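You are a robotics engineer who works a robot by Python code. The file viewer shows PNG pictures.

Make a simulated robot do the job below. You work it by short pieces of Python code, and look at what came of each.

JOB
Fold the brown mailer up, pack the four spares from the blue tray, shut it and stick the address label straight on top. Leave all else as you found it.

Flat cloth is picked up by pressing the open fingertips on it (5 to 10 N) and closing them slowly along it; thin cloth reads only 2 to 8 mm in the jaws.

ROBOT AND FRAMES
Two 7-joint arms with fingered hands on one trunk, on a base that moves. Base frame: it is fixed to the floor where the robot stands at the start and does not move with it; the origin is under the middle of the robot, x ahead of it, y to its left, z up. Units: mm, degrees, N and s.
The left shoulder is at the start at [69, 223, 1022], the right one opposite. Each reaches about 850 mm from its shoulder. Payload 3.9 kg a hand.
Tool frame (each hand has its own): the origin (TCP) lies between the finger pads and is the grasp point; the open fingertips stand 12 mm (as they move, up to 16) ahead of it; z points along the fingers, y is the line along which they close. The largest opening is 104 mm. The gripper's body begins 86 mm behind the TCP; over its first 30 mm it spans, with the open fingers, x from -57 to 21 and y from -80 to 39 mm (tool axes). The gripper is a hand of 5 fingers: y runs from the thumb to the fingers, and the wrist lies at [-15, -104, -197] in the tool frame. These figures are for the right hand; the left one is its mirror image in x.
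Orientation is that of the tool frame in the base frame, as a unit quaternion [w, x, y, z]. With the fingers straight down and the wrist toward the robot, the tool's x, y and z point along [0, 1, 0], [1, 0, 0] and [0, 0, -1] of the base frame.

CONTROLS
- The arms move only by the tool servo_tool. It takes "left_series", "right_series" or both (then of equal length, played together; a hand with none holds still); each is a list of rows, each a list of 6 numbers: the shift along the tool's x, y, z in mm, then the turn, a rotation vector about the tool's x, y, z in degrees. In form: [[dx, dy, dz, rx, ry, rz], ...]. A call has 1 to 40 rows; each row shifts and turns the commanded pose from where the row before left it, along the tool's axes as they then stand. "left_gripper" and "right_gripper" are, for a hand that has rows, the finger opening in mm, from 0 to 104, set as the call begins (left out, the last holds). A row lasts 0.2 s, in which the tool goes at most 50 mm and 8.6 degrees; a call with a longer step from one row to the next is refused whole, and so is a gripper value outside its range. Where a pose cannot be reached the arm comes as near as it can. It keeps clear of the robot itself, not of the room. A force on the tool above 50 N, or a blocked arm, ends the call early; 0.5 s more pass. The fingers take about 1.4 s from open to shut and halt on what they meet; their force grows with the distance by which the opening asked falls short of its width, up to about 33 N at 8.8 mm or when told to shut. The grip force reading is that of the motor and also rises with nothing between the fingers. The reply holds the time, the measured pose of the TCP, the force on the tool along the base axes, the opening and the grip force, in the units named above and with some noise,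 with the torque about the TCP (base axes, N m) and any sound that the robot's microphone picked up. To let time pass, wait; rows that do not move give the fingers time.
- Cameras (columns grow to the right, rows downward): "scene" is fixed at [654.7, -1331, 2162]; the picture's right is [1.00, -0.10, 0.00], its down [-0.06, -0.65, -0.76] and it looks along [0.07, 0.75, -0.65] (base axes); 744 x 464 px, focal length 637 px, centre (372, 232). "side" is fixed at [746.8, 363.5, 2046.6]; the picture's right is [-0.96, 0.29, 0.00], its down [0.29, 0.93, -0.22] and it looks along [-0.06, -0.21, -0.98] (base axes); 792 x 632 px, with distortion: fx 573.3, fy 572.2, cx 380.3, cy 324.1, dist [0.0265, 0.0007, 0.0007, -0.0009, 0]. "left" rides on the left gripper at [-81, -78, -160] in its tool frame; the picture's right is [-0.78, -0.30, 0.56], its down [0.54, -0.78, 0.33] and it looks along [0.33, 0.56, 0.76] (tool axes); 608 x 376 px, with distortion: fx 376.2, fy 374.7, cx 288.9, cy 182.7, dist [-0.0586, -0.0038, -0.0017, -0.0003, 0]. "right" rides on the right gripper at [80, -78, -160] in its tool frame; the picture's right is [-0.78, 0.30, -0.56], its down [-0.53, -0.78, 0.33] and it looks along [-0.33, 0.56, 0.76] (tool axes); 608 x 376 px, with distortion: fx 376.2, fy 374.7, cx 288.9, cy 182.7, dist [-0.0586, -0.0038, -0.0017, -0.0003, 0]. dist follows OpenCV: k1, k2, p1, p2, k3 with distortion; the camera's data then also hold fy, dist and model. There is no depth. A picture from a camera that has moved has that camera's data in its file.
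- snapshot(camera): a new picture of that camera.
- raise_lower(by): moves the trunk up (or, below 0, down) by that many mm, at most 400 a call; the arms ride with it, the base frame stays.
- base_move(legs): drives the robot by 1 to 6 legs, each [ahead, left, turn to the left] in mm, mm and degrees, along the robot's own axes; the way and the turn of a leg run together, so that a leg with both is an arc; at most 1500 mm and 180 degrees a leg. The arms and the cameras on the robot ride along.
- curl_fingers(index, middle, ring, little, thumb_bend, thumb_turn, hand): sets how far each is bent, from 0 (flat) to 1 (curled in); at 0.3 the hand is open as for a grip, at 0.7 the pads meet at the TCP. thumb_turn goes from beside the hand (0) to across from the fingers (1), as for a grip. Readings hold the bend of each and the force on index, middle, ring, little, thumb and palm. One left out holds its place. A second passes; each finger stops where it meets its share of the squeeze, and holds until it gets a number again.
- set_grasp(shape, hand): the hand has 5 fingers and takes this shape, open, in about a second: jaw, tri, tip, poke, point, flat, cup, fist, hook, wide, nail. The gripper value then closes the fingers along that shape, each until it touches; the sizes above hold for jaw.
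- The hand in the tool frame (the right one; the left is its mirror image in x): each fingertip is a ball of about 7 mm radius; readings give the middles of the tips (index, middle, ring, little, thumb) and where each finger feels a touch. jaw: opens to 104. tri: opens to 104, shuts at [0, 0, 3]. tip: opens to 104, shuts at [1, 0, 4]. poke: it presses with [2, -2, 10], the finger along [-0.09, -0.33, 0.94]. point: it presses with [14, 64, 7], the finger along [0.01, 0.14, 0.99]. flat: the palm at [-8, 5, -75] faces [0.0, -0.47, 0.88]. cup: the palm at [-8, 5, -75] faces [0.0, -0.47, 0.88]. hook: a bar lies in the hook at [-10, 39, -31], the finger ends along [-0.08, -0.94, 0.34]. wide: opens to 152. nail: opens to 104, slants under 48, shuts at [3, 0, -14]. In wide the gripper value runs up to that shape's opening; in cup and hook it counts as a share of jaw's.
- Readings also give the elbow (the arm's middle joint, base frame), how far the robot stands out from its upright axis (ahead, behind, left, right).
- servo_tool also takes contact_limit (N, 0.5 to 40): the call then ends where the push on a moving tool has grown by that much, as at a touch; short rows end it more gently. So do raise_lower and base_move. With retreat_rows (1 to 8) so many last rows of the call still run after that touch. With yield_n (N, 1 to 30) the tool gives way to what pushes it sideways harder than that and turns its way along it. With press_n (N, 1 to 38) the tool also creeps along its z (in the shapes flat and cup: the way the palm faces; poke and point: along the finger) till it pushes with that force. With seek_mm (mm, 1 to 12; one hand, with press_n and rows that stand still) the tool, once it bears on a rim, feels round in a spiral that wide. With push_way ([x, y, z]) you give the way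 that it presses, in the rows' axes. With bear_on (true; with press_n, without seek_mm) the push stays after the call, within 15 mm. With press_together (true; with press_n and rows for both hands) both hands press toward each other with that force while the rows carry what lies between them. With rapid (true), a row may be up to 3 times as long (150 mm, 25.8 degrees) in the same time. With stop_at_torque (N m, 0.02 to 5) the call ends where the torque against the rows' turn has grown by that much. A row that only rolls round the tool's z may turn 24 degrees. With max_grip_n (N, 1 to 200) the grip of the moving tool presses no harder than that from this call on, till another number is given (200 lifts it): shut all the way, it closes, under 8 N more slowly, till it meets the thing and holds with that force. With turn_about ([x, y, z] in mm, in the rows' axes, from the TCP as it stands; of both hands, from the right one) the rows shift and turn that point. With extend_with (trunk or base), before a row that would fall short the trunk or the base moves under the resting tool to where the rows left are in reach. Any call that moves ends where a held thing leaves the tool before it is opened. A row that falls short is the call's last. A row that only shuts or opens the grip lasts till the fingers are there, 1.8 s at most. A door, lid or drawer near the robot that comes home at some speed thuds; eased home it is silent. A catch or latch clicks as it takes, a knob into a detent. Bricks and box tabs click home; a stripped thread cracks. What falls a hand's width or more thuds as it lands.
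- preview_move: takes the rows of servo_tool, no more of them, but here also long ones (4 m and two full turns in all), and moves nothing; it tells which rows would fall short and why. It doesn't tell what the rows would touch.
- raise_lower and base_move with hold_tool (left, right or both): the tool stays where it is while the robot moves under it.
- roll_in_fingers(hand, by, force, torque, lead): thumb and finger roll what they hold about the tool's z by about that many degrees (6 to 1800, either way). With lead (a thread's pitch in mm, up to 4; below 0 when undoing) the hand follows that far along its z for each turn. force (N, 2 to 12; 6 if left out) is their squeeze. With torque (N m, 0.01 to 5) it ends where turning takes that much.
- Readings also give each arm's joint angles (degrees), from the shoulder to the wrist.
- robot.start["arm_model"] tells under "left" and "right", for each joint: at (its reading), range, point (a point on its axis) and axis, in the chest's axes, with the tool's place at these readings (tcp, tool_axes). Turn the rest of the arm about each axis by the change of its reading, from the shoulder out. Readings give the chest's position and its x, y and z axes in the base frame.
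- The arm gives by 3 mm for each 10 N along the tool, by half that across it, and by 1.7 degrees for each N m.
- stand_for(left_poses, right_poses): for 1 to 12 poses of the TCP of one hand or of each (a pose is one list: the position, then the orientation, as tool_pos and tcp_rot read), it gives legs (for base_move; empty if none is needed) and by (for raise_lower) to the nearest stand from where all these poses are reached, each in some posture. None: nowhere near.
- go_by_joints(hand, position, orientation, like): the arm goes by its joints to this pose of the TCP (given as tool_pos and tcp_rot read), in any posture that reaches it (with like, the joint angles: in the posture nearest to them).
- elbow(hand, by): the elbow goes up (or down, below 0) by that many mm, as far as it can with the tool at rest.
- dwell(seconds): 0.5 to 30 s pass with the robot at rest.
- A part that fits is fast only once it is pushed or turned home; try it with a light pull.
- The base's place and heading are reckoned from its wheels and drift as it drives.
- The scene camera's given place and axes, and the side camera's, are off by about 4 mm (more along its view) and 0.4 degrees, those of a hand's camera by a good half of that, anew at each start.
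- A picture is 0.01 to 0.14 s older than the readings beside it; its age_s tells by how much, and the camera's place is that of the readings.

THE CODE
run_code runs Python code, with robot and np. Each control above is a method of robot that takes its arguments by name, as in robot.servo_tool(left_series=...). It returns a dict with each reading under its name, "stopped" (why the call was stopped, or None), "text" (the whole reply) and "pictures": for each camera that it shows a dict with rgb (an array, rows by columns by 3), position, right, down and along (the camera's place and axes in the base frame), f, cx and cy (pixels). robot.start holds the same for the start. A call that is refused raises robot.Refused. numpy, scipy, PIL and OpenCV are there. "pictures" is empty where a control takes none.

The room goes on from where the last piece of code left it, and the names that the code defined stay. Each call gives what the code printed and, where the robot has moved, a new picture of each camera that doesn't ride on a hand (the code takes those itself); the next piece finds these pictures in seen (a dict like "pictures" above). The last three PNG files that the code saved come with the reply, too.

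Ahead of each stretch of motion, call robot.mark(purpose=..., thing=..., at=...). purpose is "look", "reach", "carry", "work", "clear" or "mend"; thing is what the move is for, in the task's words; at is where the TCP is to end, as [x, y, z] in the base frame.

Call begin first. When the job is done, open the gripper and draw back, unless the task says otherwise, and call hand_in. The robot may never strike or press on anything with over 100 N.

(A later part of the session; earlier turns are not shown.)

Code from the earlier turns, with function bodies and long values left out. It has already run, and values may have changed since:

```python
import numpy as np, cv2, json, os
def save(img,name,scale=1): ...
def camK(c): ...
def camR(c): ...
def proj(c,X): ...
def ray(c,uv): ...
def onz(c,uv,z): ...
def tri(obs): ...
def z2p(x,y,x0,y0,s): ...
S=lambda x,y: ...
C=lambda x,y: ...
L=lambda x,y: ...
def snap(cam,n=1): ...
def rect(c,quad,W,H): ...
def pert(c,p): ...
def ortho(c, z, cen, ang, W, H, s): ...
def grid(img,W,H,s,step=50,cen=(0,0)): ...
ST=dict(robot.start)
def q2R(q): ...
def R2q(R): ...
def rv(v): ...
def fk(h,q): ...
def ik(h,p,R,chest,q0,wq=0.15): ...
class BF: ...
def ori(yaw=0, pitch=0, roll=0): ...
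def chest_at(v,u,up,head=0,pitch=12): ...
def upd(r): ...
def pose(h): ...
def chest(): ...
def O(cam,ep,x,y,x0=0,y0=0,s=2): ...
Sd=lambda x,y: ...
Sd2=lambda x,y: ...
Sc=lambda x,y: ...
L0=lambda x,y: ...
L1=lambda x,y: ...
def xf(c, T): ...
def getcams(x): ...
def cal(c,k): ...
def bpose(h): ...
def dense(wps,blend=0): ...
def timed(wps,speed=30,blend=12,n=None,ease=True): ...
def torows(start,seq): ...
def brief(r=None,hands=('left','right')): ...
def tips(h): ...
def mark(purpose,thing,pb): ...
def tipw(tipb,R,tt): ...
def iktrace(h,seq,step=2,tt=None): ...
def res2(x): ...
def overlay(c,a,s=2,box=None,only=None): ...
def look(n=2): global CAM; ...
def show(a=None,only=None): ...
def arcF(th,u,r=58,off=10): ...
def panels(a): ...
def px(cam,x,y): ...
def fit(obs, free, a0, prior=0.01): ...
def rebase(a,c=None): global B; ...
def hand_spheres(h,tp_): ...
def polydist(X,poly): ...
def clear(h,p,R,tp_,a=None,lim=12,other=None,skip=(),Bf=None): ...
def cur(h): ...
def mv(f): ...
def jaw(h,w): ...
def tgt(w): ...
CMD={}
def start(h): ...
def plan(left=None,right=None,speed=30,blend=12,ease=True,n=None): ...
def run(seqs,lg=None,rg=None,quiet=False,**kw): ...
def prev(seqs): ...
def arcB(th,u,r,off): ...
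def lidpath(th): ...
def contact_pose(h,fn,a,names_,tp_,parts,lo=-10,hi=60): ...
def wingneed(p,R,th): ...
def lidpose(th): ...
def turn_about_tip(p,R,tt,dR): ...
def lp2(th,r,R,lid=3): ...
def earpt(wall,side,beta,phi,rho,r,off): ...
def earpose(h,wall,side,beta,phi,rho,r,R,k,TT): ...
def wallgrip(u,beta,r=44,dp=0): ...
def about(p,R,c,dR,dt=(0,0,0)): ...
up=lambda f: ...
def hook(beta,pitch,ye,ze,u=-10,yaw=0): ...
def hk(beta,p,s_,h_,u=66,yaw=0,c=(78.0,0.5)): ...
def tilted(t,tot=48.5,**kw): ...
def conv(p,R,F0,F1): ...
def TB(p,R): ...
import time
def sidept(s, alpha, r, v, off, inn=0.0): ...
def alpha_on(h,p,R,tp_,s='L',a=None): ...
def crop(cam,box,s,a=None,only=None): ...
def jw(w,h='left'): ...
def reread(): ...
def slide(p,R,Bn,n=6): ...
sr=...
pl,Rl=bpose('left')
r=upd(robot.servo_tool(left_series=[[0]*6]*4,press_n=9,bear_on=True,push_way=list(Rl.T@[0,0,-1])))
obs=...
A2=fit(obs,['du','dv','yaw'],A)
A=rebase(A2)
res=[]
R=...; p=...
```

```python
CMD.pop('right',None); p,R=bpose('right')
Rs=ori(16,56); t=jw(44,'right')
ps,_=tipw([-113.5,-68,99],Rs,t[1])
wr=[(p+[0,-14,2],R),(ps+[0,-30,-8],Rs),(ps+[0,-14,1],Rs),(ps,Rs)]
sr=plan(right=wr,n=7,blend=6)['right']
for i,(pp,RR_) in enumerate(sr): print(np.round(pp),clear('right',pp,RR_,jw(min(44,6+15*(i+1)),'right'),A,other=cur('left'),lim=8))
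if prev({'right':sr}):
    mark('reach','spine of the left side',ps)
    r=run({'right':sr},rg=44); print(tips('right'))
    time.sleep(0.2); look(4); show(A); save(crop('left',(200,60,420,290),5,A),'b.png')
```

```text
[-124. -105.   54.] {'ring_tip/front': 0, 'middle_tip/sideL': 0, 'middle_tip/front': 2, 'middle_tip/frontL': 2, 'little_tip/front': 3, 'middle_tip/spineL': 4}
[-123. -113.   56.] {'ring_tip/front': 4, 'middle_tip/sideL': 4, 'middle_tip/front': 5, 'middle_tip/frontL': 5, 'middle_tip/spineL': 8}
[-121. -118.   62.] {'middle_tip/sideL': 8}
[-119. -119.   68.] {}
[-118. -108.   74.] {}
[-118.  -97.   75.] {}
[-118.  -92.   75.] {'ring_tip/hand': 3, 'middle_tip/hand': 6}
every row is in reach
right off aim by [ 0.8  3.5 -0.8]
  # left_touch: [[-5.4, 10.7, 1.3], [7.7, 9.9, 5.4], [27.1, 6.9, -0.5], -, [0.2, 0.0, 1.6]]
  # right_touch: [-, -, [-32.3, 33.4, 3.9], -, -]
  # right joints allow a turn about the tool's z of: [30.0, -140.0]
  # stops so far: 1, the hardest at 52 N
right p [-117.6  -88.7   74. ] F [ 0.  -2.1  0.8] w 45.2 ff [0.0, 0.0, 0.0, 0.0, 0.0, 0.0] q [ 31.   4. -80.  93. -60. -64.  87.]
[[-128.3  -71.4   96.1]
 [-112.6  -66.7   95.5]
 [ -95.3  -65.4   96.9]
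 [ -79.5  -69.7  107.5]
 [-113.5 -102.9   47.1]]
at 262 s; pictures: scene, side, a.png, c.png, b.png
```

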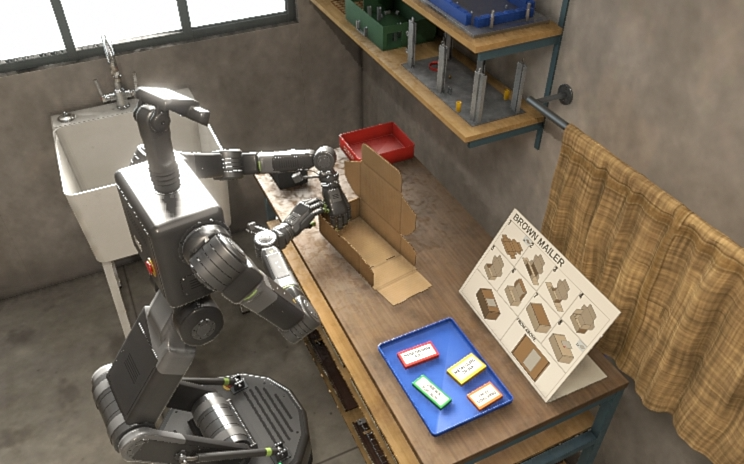

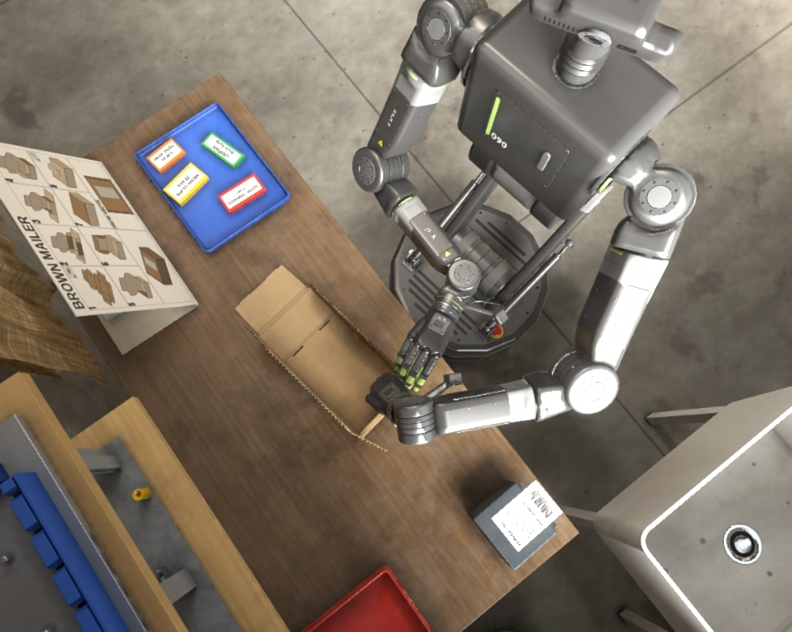

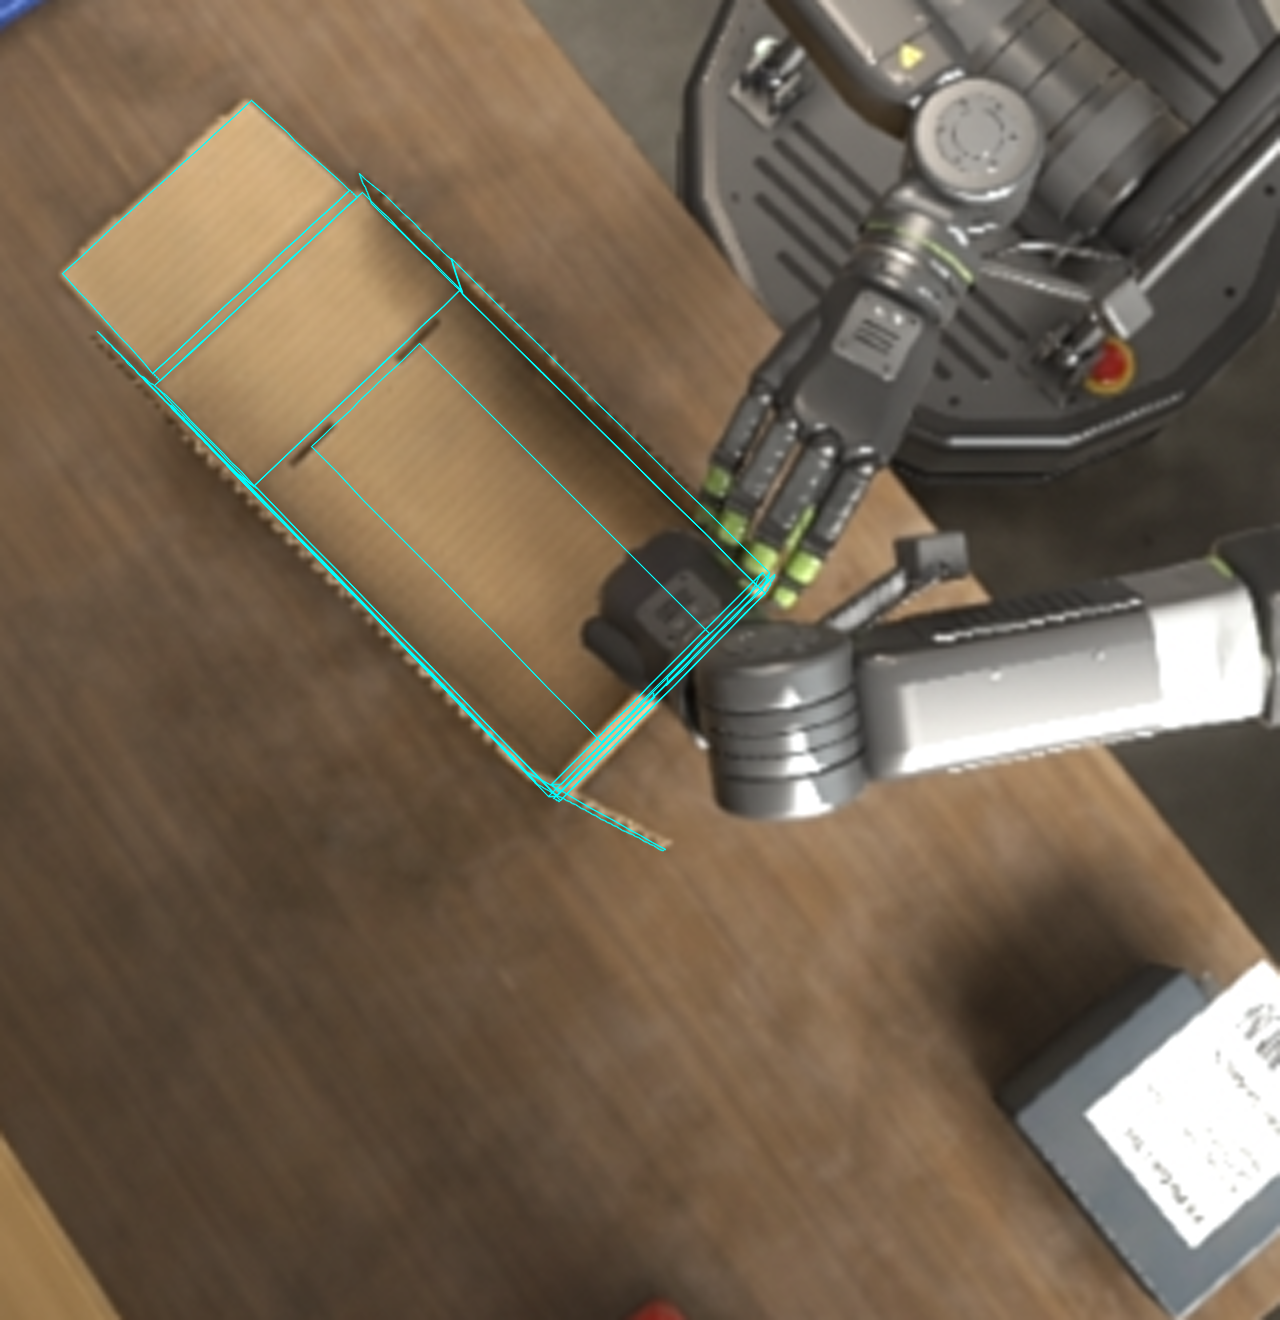

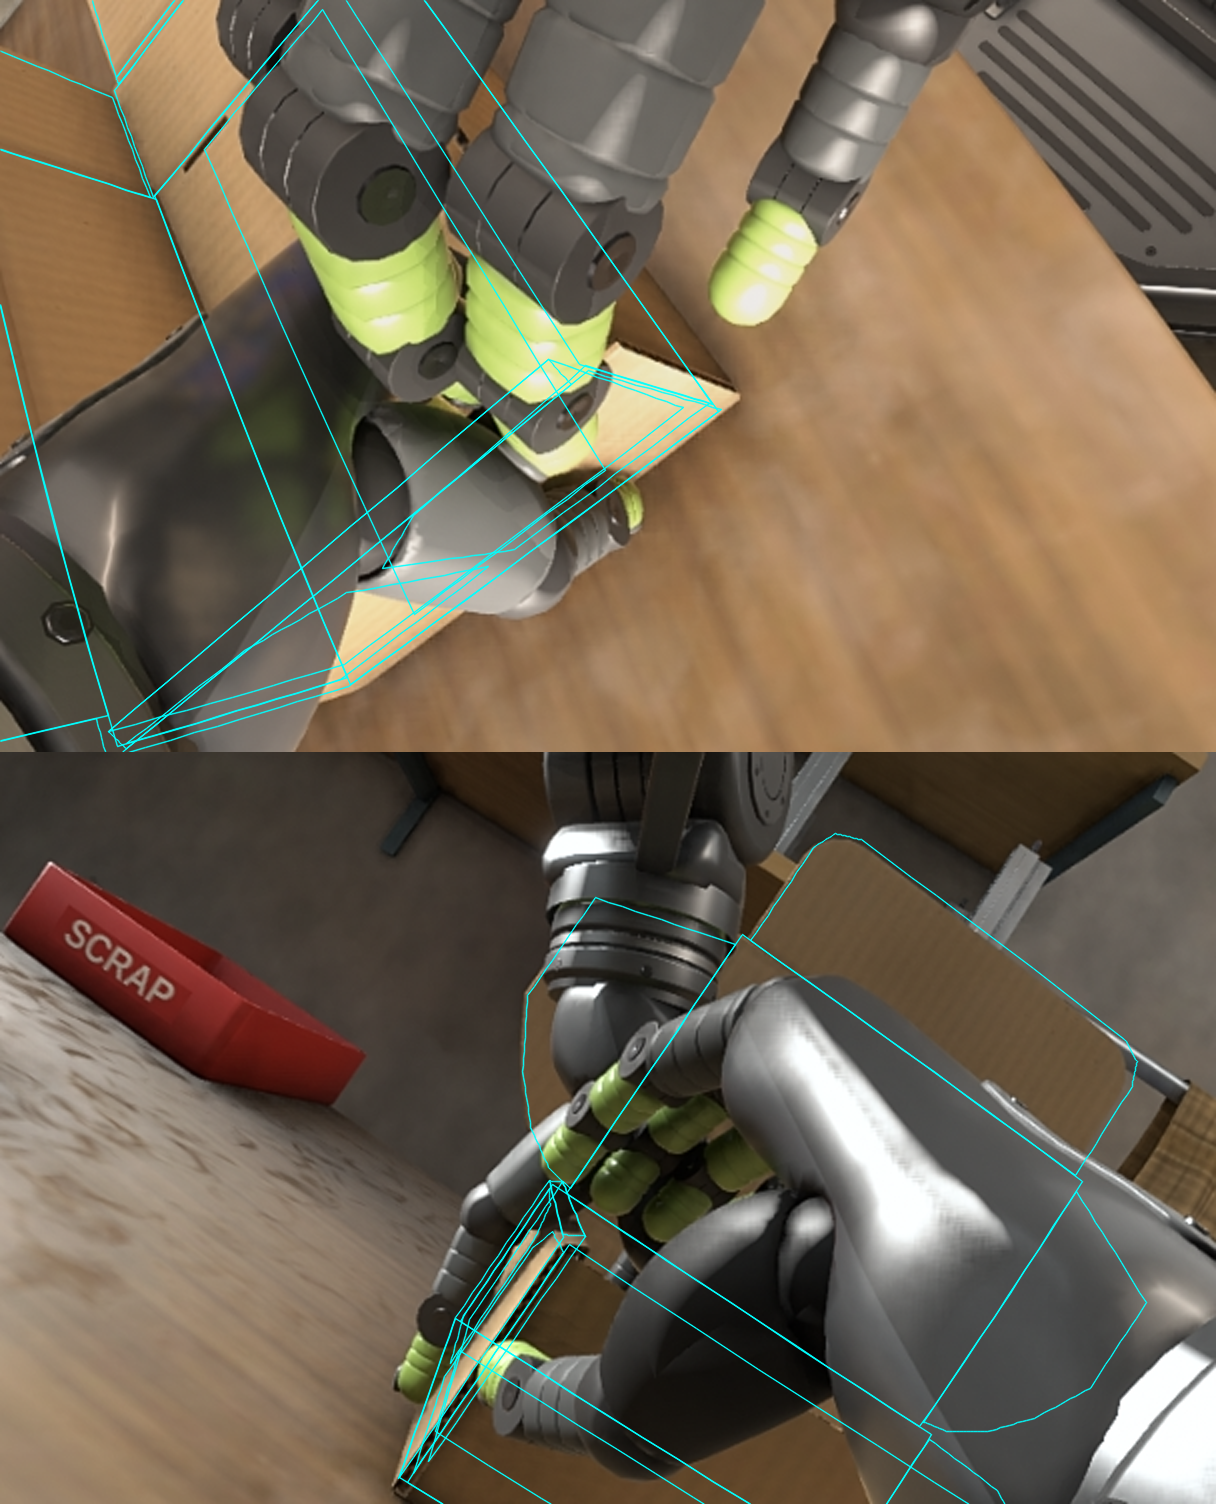

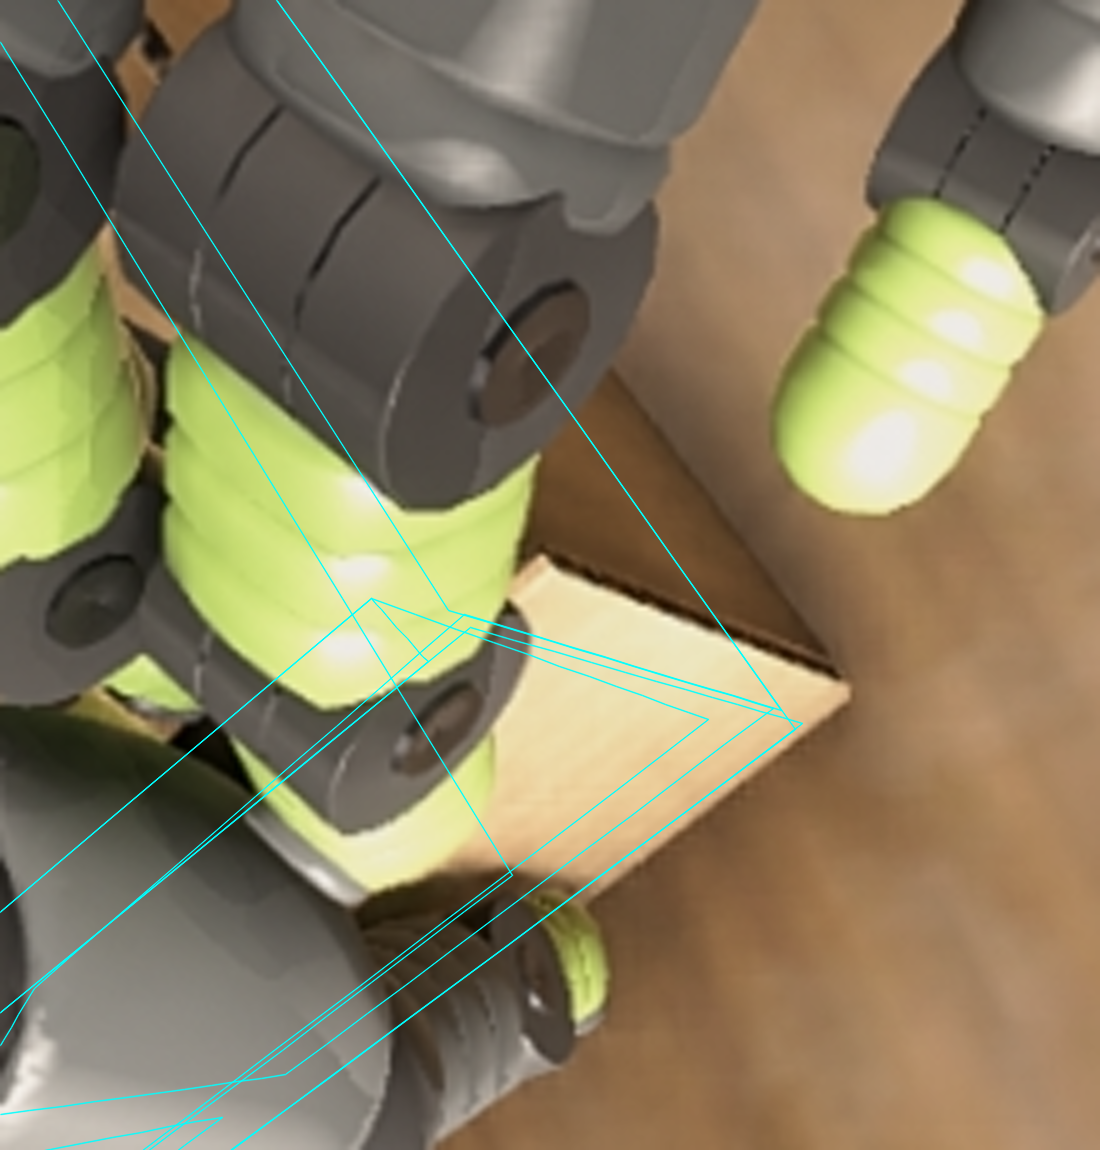

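```python
CMD.pop('right',None); p,R=bpose('right')
mark('work','spine of the left side (tabs into slots)',p+[-2,-4,-8])
rows=torows((p,R),[(p+[-2.5,-4,-2],R),(p+[-2.5,-4,-4],R)]+[(p+[-2.5,-4,-4],R)]*7)
r=upd(robot.servo_tool(right_series=rows,press_n=20,bear_on=True,push_way=list(R.T@[0,0,-1]))); brief(r); print(tips('right'))
time.sleep(0.2); look(4); save(crop('right',(230,170,370,330),7),'a.png'); save(crop('side',(340,370,440,450),12),'b.png')
```

```text
# left_mean force: [4.1, 2.8, 8.13]
  # left_touch: [[-5.5, 11.5, 2.0], [9.0, 10.0, 4.8], [26.7, 7.1, 0.3], -, [-0.5, -0.1, 1.6]]
  # right_mean force: [-1.91, 0.05, 13.62]
  # right_touch: [-, [-15.6, 36.0, 11.0], -, -, -]
  # right joints allow a turn about the tool's z of: [30.0, -140.0]
  # stops so far: 1, the hardest at 52 N
left p [-120.5  -38.4   12.5] F [-0.3  4.6  6.6] w 12.5 ff [17.4, 8.2, 1.3, 0.1, 26.9, 0.1] q [ 56.  26. -55.  72.  75. -84. -61.]
right p [-120.9  -92.9   53.4] F [-1.   0.8 20.7] w 47.8 ff [0.0, 19.2, 0.0, 0.0, 0.0, 0.1] q [ 30.   3. -81.  87. -67. -64.  93.]
[[-131.4  -76.6   76.3]
 [-115.7  -65.3   83.6]
 [ -98.5  -69.5   79.2]
 [ -82.5  -75.2   87.3]
 [-116.9 -106.    25.9]]
at 265 s; pictures: scene, side, a.png, b.png
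```

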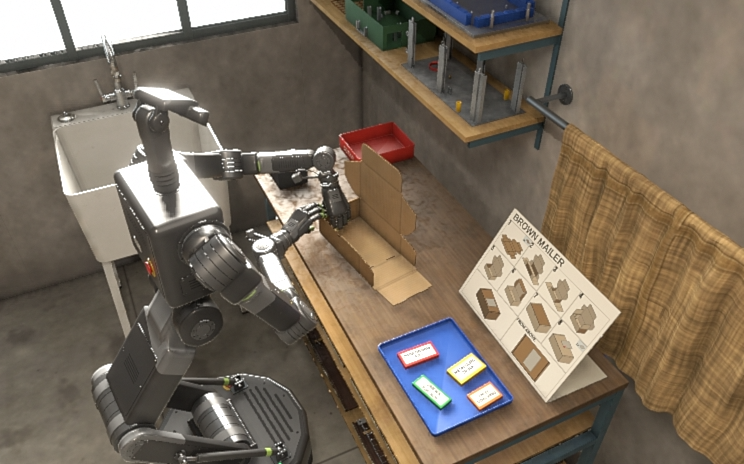

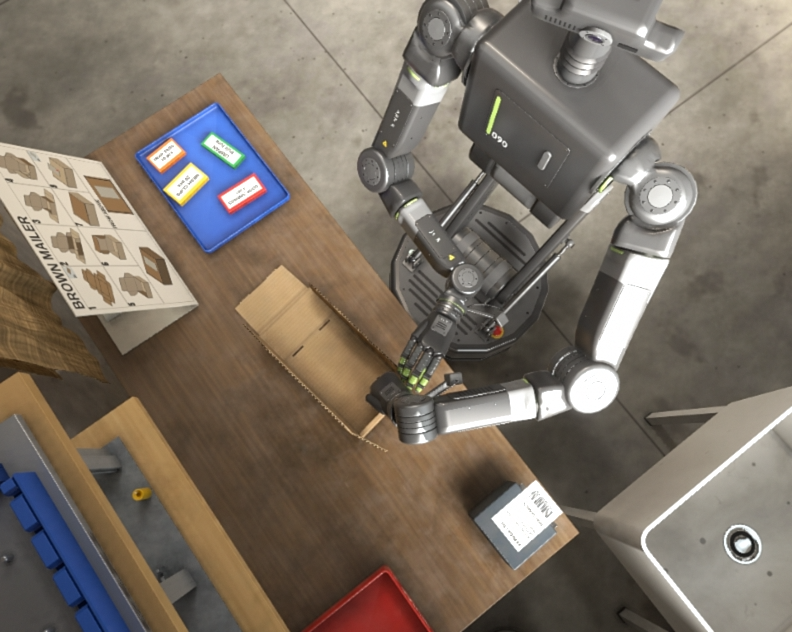

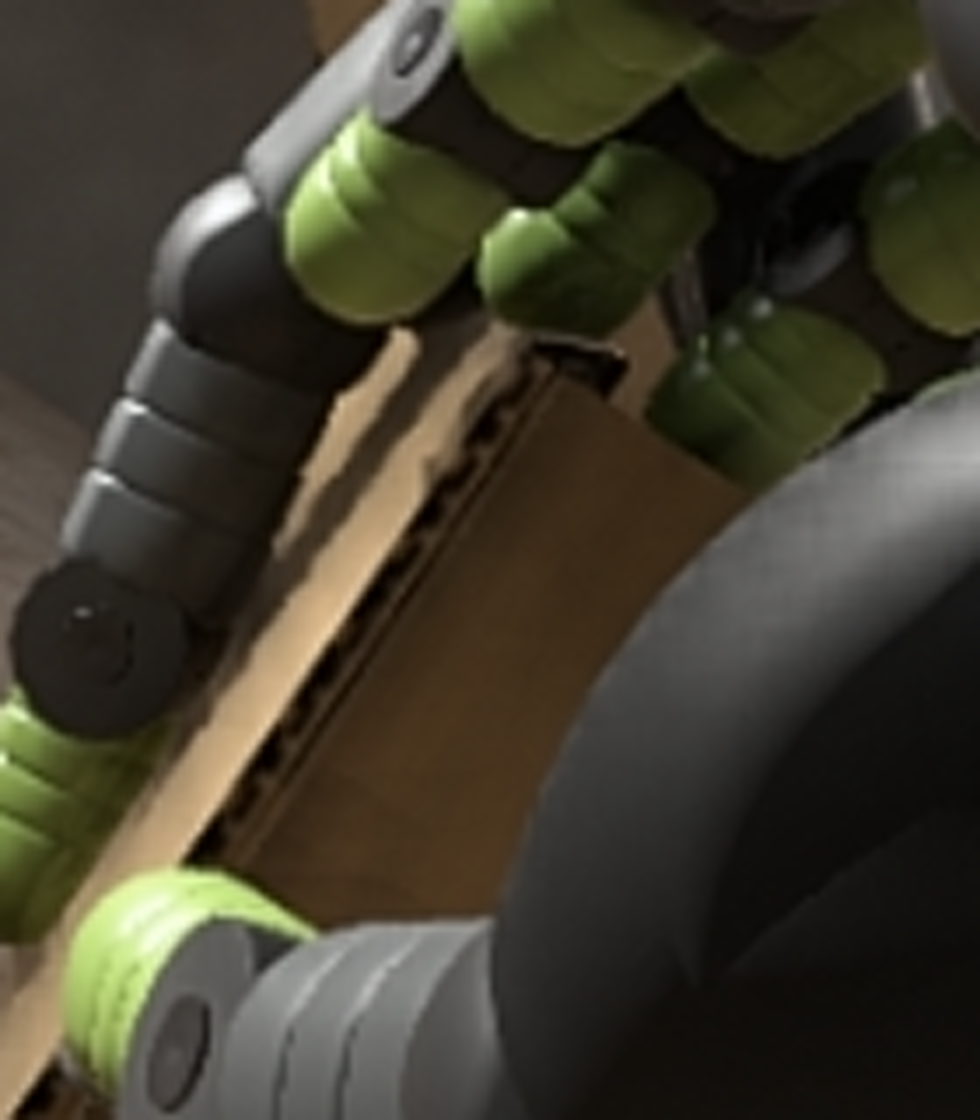

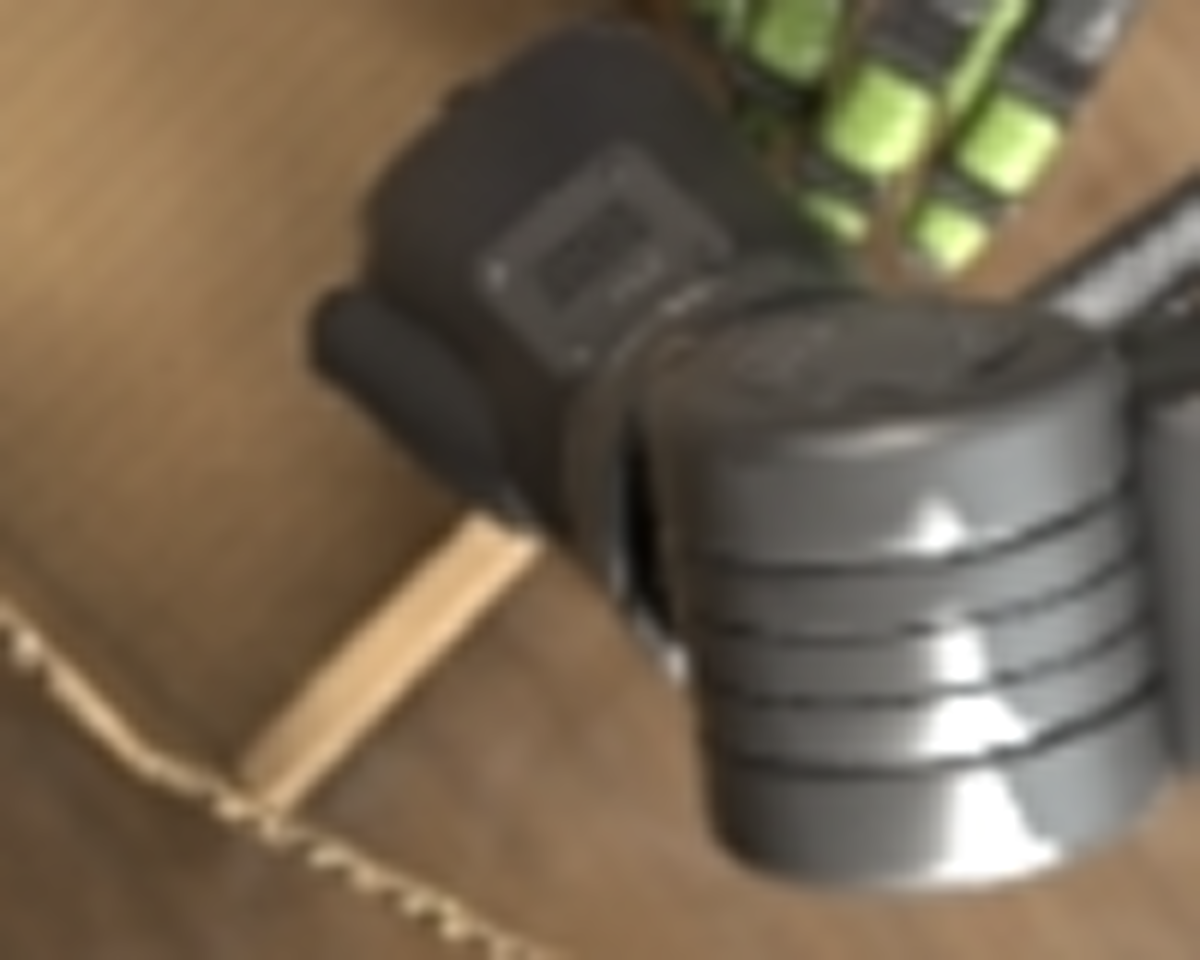

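```python
def sounds(r): return [l for l in r['text'].split('\n') if any(w in l.lower() for w in('sound','click','thud','heard'))]
for g in(18,11,6):
    r=upd(robot.servo_tool(left_series=[[0]*6]*5,left_gripper=0,max_grip_n=g))
    print(g,sounds(r),ST['left_finger forces'],ST['left_gripper_width'],np.round(tips('right')[1],1),ST['right_finger forces'][1],np.array(ST['left_fingertips'])[[0,1,4],1])
    if sounds(r): break
brief(r)
time.sleep(0.2); look(4); save(crop('right',(230,170,370,330),7),'a.png'); save(crop('side',(340,370,440,450),12),'b.png')
```

```text
18 [] [10.8, 4.7, 0.4, 0.0, 15.1, 0.0] 12.6 [-118.1  -65.4   82.8] 20.8 [14.6 13.9 -3.5]
11 [] [11.4, 2.4, 0.1, 0.0, 8.5, 0.0] 12.0 [-118.9  -65.7   82.1] 20.4 [15.  15.6 -4.8]
6 [] [11.3, 1.3, 0.1, 0.0, 4.4, 0.0] 13.1 [-118.9  -65.7   82.4] 20.8 [15.  14.6 -5.3]
  # left_mean force: [3.63, 0.44, 9.14]
  # left_touch: [[-8.4, 12.6, 5.4], [9.5, 11.8, 6.3], -, -, [0.9, -0.6, 1.2]]
  # right_mean force: [2.22, 5.7, 20.7]
  # right_touch: [-, [-15.3, 31.3, 10.9], -, -, -]
  # left joints allow a turn about the tool's z of: [80.0, -150.0]
  # stops so far: 1, the hardest at 52 N
left p [-118.3  -37.7   12.5] F [0.7 3.7 9.4] w 13.1 ff [11.3, 1.3, 0.1, 0.0, 4.4, 0.0] q [ 56.  26. -55.  72.  75. -84. -61.]
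right p [-122.6  -89.    56.9] F [-3.6  5.  20.9] w 45.8 ff [0.1, 20.8, 0.0, 0.0, 0.0, 0.1] q [ 30.   3. -81.  88. -66. -63.  92.]
at 269 s; pictures: scene, side, a.png, b.png
```

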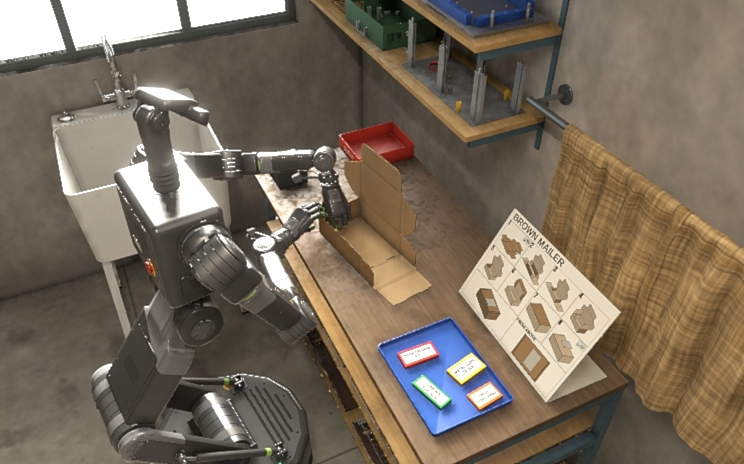

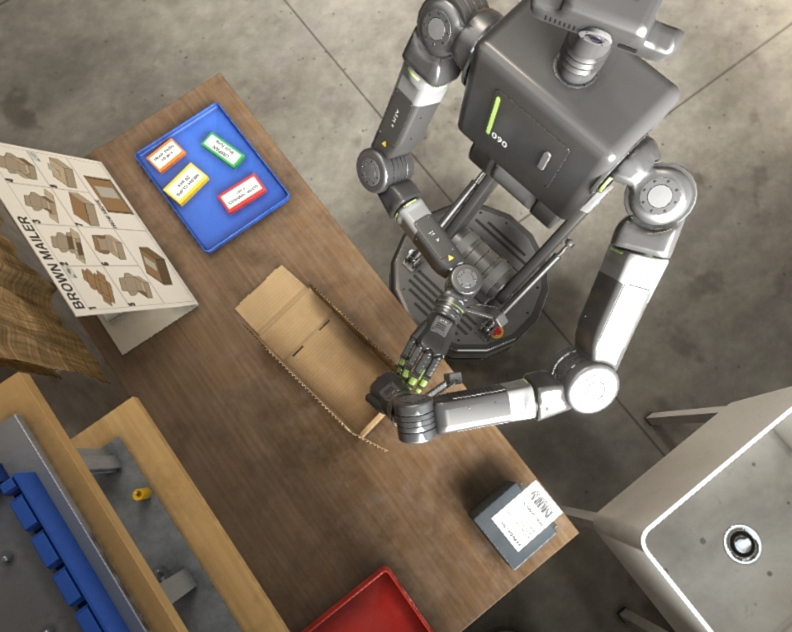

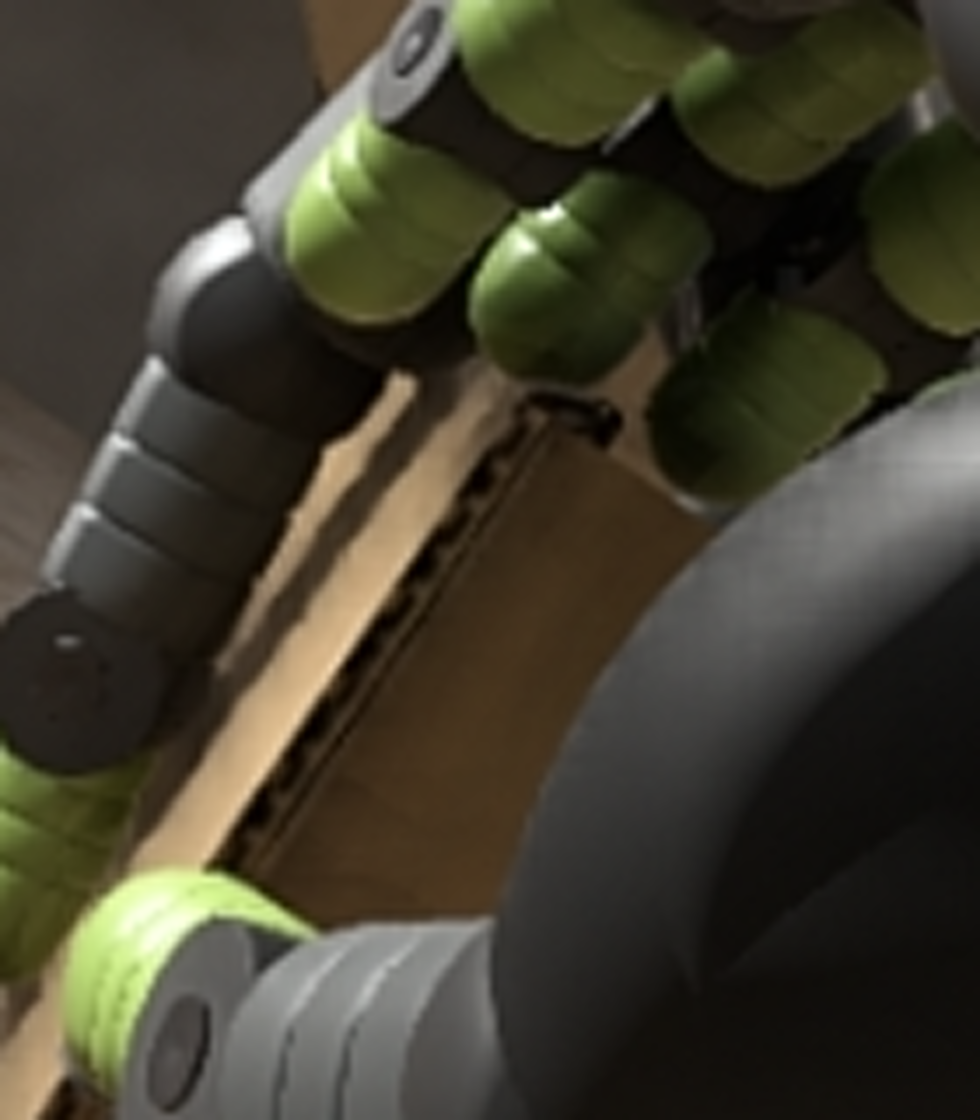

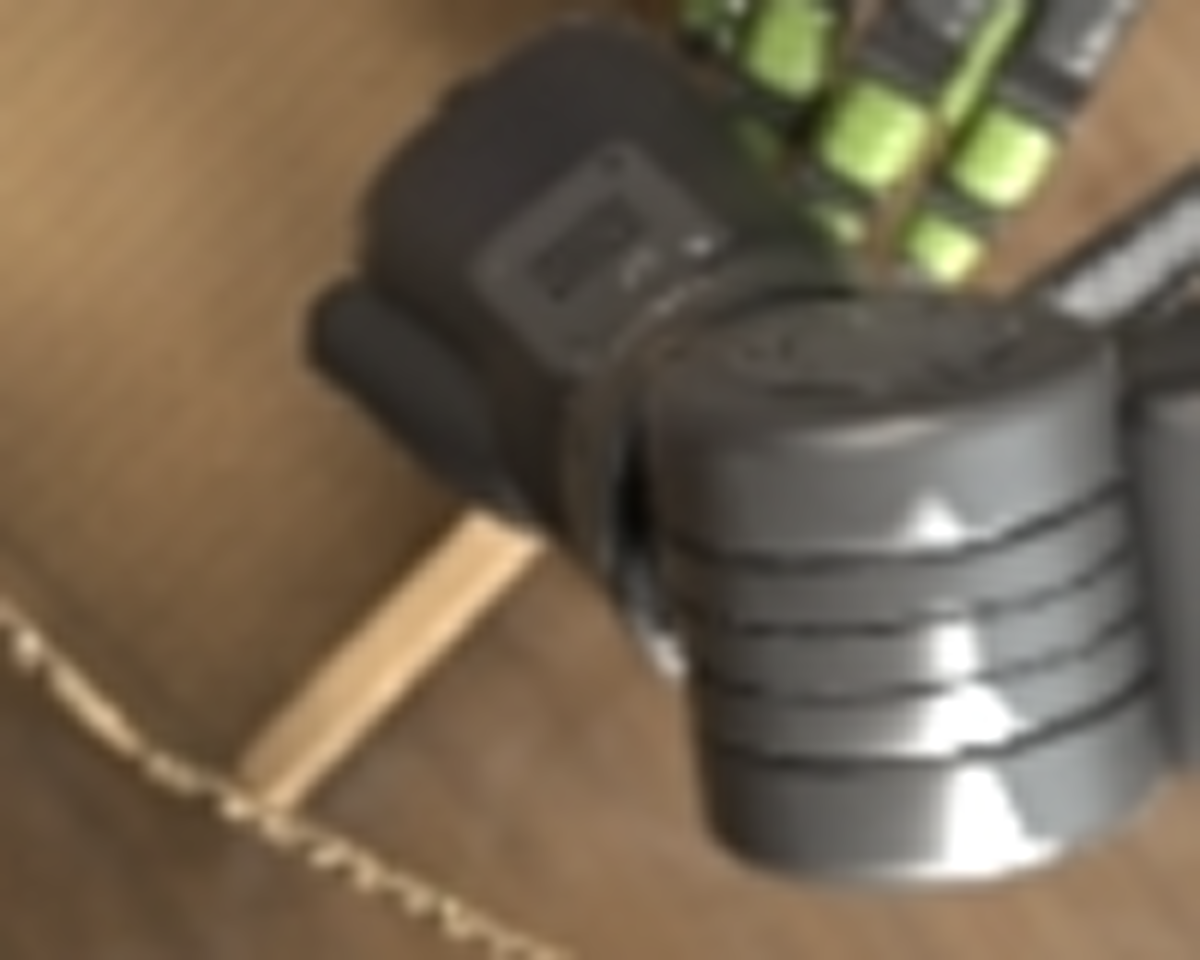

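```python
CMD.pop('right',None); p,R=bpose('right')
mark('work','spine of the left side (tabs into slots)',p+[8,0,0])
r=run({'right':[(p+[0,-2,9],R),(p+[2,-3,19],R),(p+[8,-3,22],R),(p+[9,-3,22],R)]}); print(tips('right'))
look(3); save(crop('right',(230,170,370,330),7),'a.png')
```

```text
right off aim by [  2.9  -4.1 -12.9]
  # left_touch: [[-7.7, 14.0, 6.3], [9.7, 12.4, 6.9], -, -, [1.1, 0.6, 1.1]]
  # right_touch: [-, [-14.8, 16.7, 4.7], -, -, -]
  # right joints allow a turn about the tool's z of: [30.0, -140.0]
  # stops so far: 1, the hardest at 52 N
right p [-110.7  -96.2   66. ] F [ 0.9 -8.4  0.2] w 38.6 ff [0.1, 7.0, 0.1, 0.1, 0.0, 0.1] q [ 29.   5. -80.  93. -63. -64.  88.]
[[-121.2  -78.9   88.2]
 [-102.   -86.4   77.3]
 [ -88.1  -72.7   89.5]
 [ -72.3  -77.4   99.4]
 [-106.6 -110.3   39. ]]
at 270 s; pictures: scene, side, a.png
```

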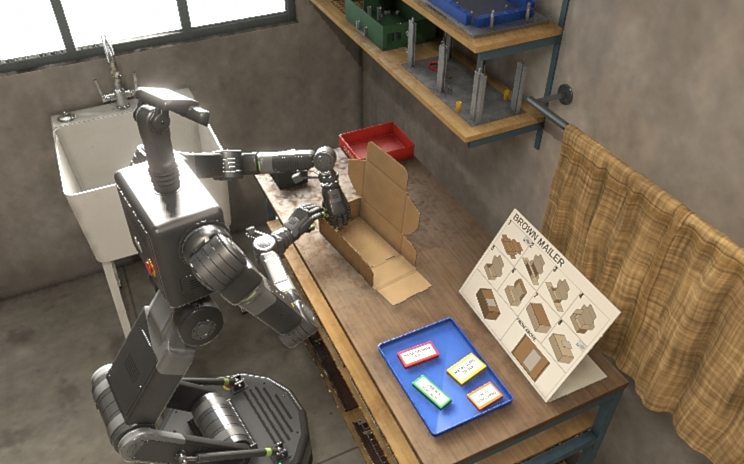

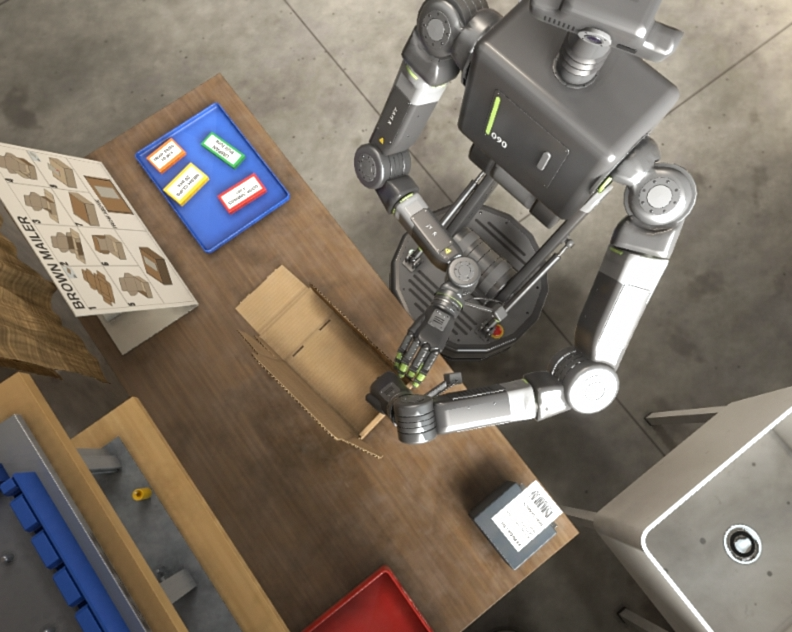

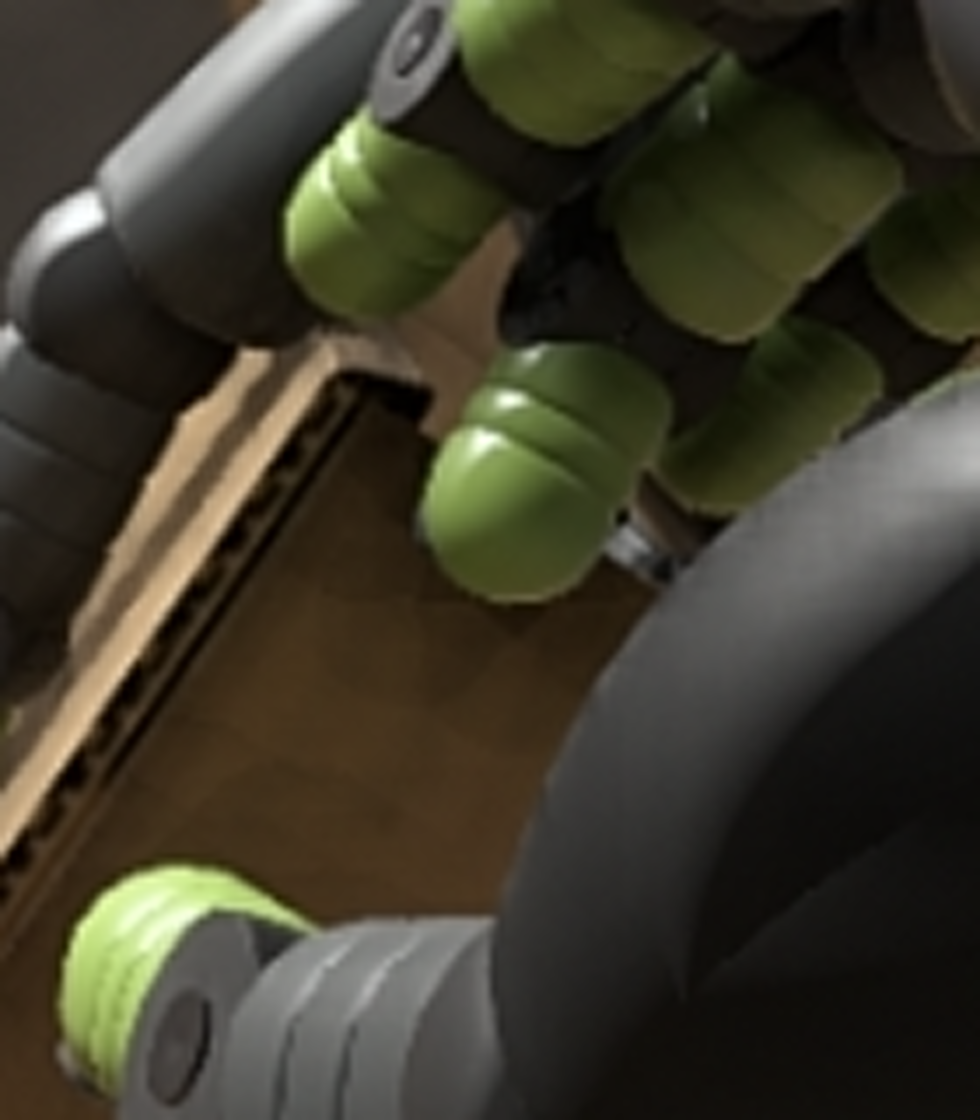

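```python
CMD.pop('left',None); pl,Rl=bpose('left'); c=pl+Rl@np.array([0,6,2.])
JLc=np.array(ST['left_fingertips'])
for a in(-15,-20,-25,-30,-35):
    p,R=about(pl,Rl,c,rv([0,a,0]),(0,0,1)); print(a,np.round(p),np.round(JLc@R.T+p)[[0,4],2],clear('left',p,R,JLc,A,skip=('inL','sideL','frontL','backL'),lim=8))
CMD.pop('right',None); p,R=bpose('right')
wl=[about(pl,Rl,c,rv([0,a,0]),(0,0,d)) for a,d in((-8,0.6),(-16,1.2),(-24,2))]
s=plan(left=wl,right=[(p+[5,-22,4],R),(p+[60,-45,40],ori(25,45))],n=7,blend=8)
if prev(s):
    mark('mend','left side of the mailer (tabs into slots)',wl[-1][0])
    r=run(s,lg=0,rg=60,max_grip_n=11); print(tips('left'))
    time.sleep(0.2); look(4); show(A)
```

```text
-15 [-120.  -38.   12.] [10. 10.] {'palm/spineL': -1, 'index_tip/base': 1, 'middle_tip/base': 2, 'little/spineL': 2, 'ring_tip/base': 3, 'thumb_tip/base': 3}
-20 [-120.  -38.   11.] [11.  8.] {'little/spineL': -3, 'palm/spineL': -3, 'index/spineL': -1, 'index_tip/base': 2, 'thumb_tip/base': 2, 'middle_tip/base': 3}
-25 [-120.  -38.   11.] [12.  7.] {'index/spineL': -7, 'little/spineL': -6, 'palm/spineL': -4, 'ring/spineL': -2, 'middle/spineL': -1, 'thumb_tip/base': 2}
-30 [-120.  -38.   10.] [12.  6.] {'index/spineL': -12, 'little/spineL': -11, 'ring/spineL': -8, 'middle/spineL': -5, 'palm/spineL': -3, 'thumb_tip/base': 1}
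-35 [-120.  -38.   10.] [13.  5.] {'middle/spineL': -11, 'little/spineL': -10, 'ring/spineL': -9, 'index/spineL': -9, 'thumb_tip/base': 0, 'palm/spineL': 0}
every row is in reach
left off aim by [-1.6 -0.7 -2.2]
right off aim by [ 1.3  4.8 -0.3]
  # left_touch: [[-5.6, 12.1, 2.6], [9.2, 9.8, 1.9], [26.7, 9.0, 0.1], [47.9, 16.4, -64.7], [-0.3, 1.9, 3.0]]
  # left joints allow a turn about the tool's z of: [100.0, -140.0]
  # right joints allow a turn about the tool's z of: [60.0, -160.0]
  # stops so far: 1, the hardest at 52 N
left p [-121.3  -38.5    9.7] F [-1.4 -0.9  5.6] w 11.4 ff [5.0, 2.9, 1.1, 0.6, 10.6, 0.1] q [ 48.  30. -43.  67.  92. -80. -79.]
right p [ -49.4 -136.3  105.7] F [0.5 0.2 0. ] w 60.3 ff [0.0, 0.0, 0.0, 0.0, 0.0, 0.1] q [ 32.  21. -77. 120. -38. -64.  70.]
[[-105.   -44.8    9.7]
 [-105.4  -29.8    9.7]
 [-105.3  -11.5   13.3]
 [-102.5    1.8   25.9]
 [-124.8  -38.2    7.6]]
at 272 s; pictures: scene, side, a.png, b.png, c.png
```

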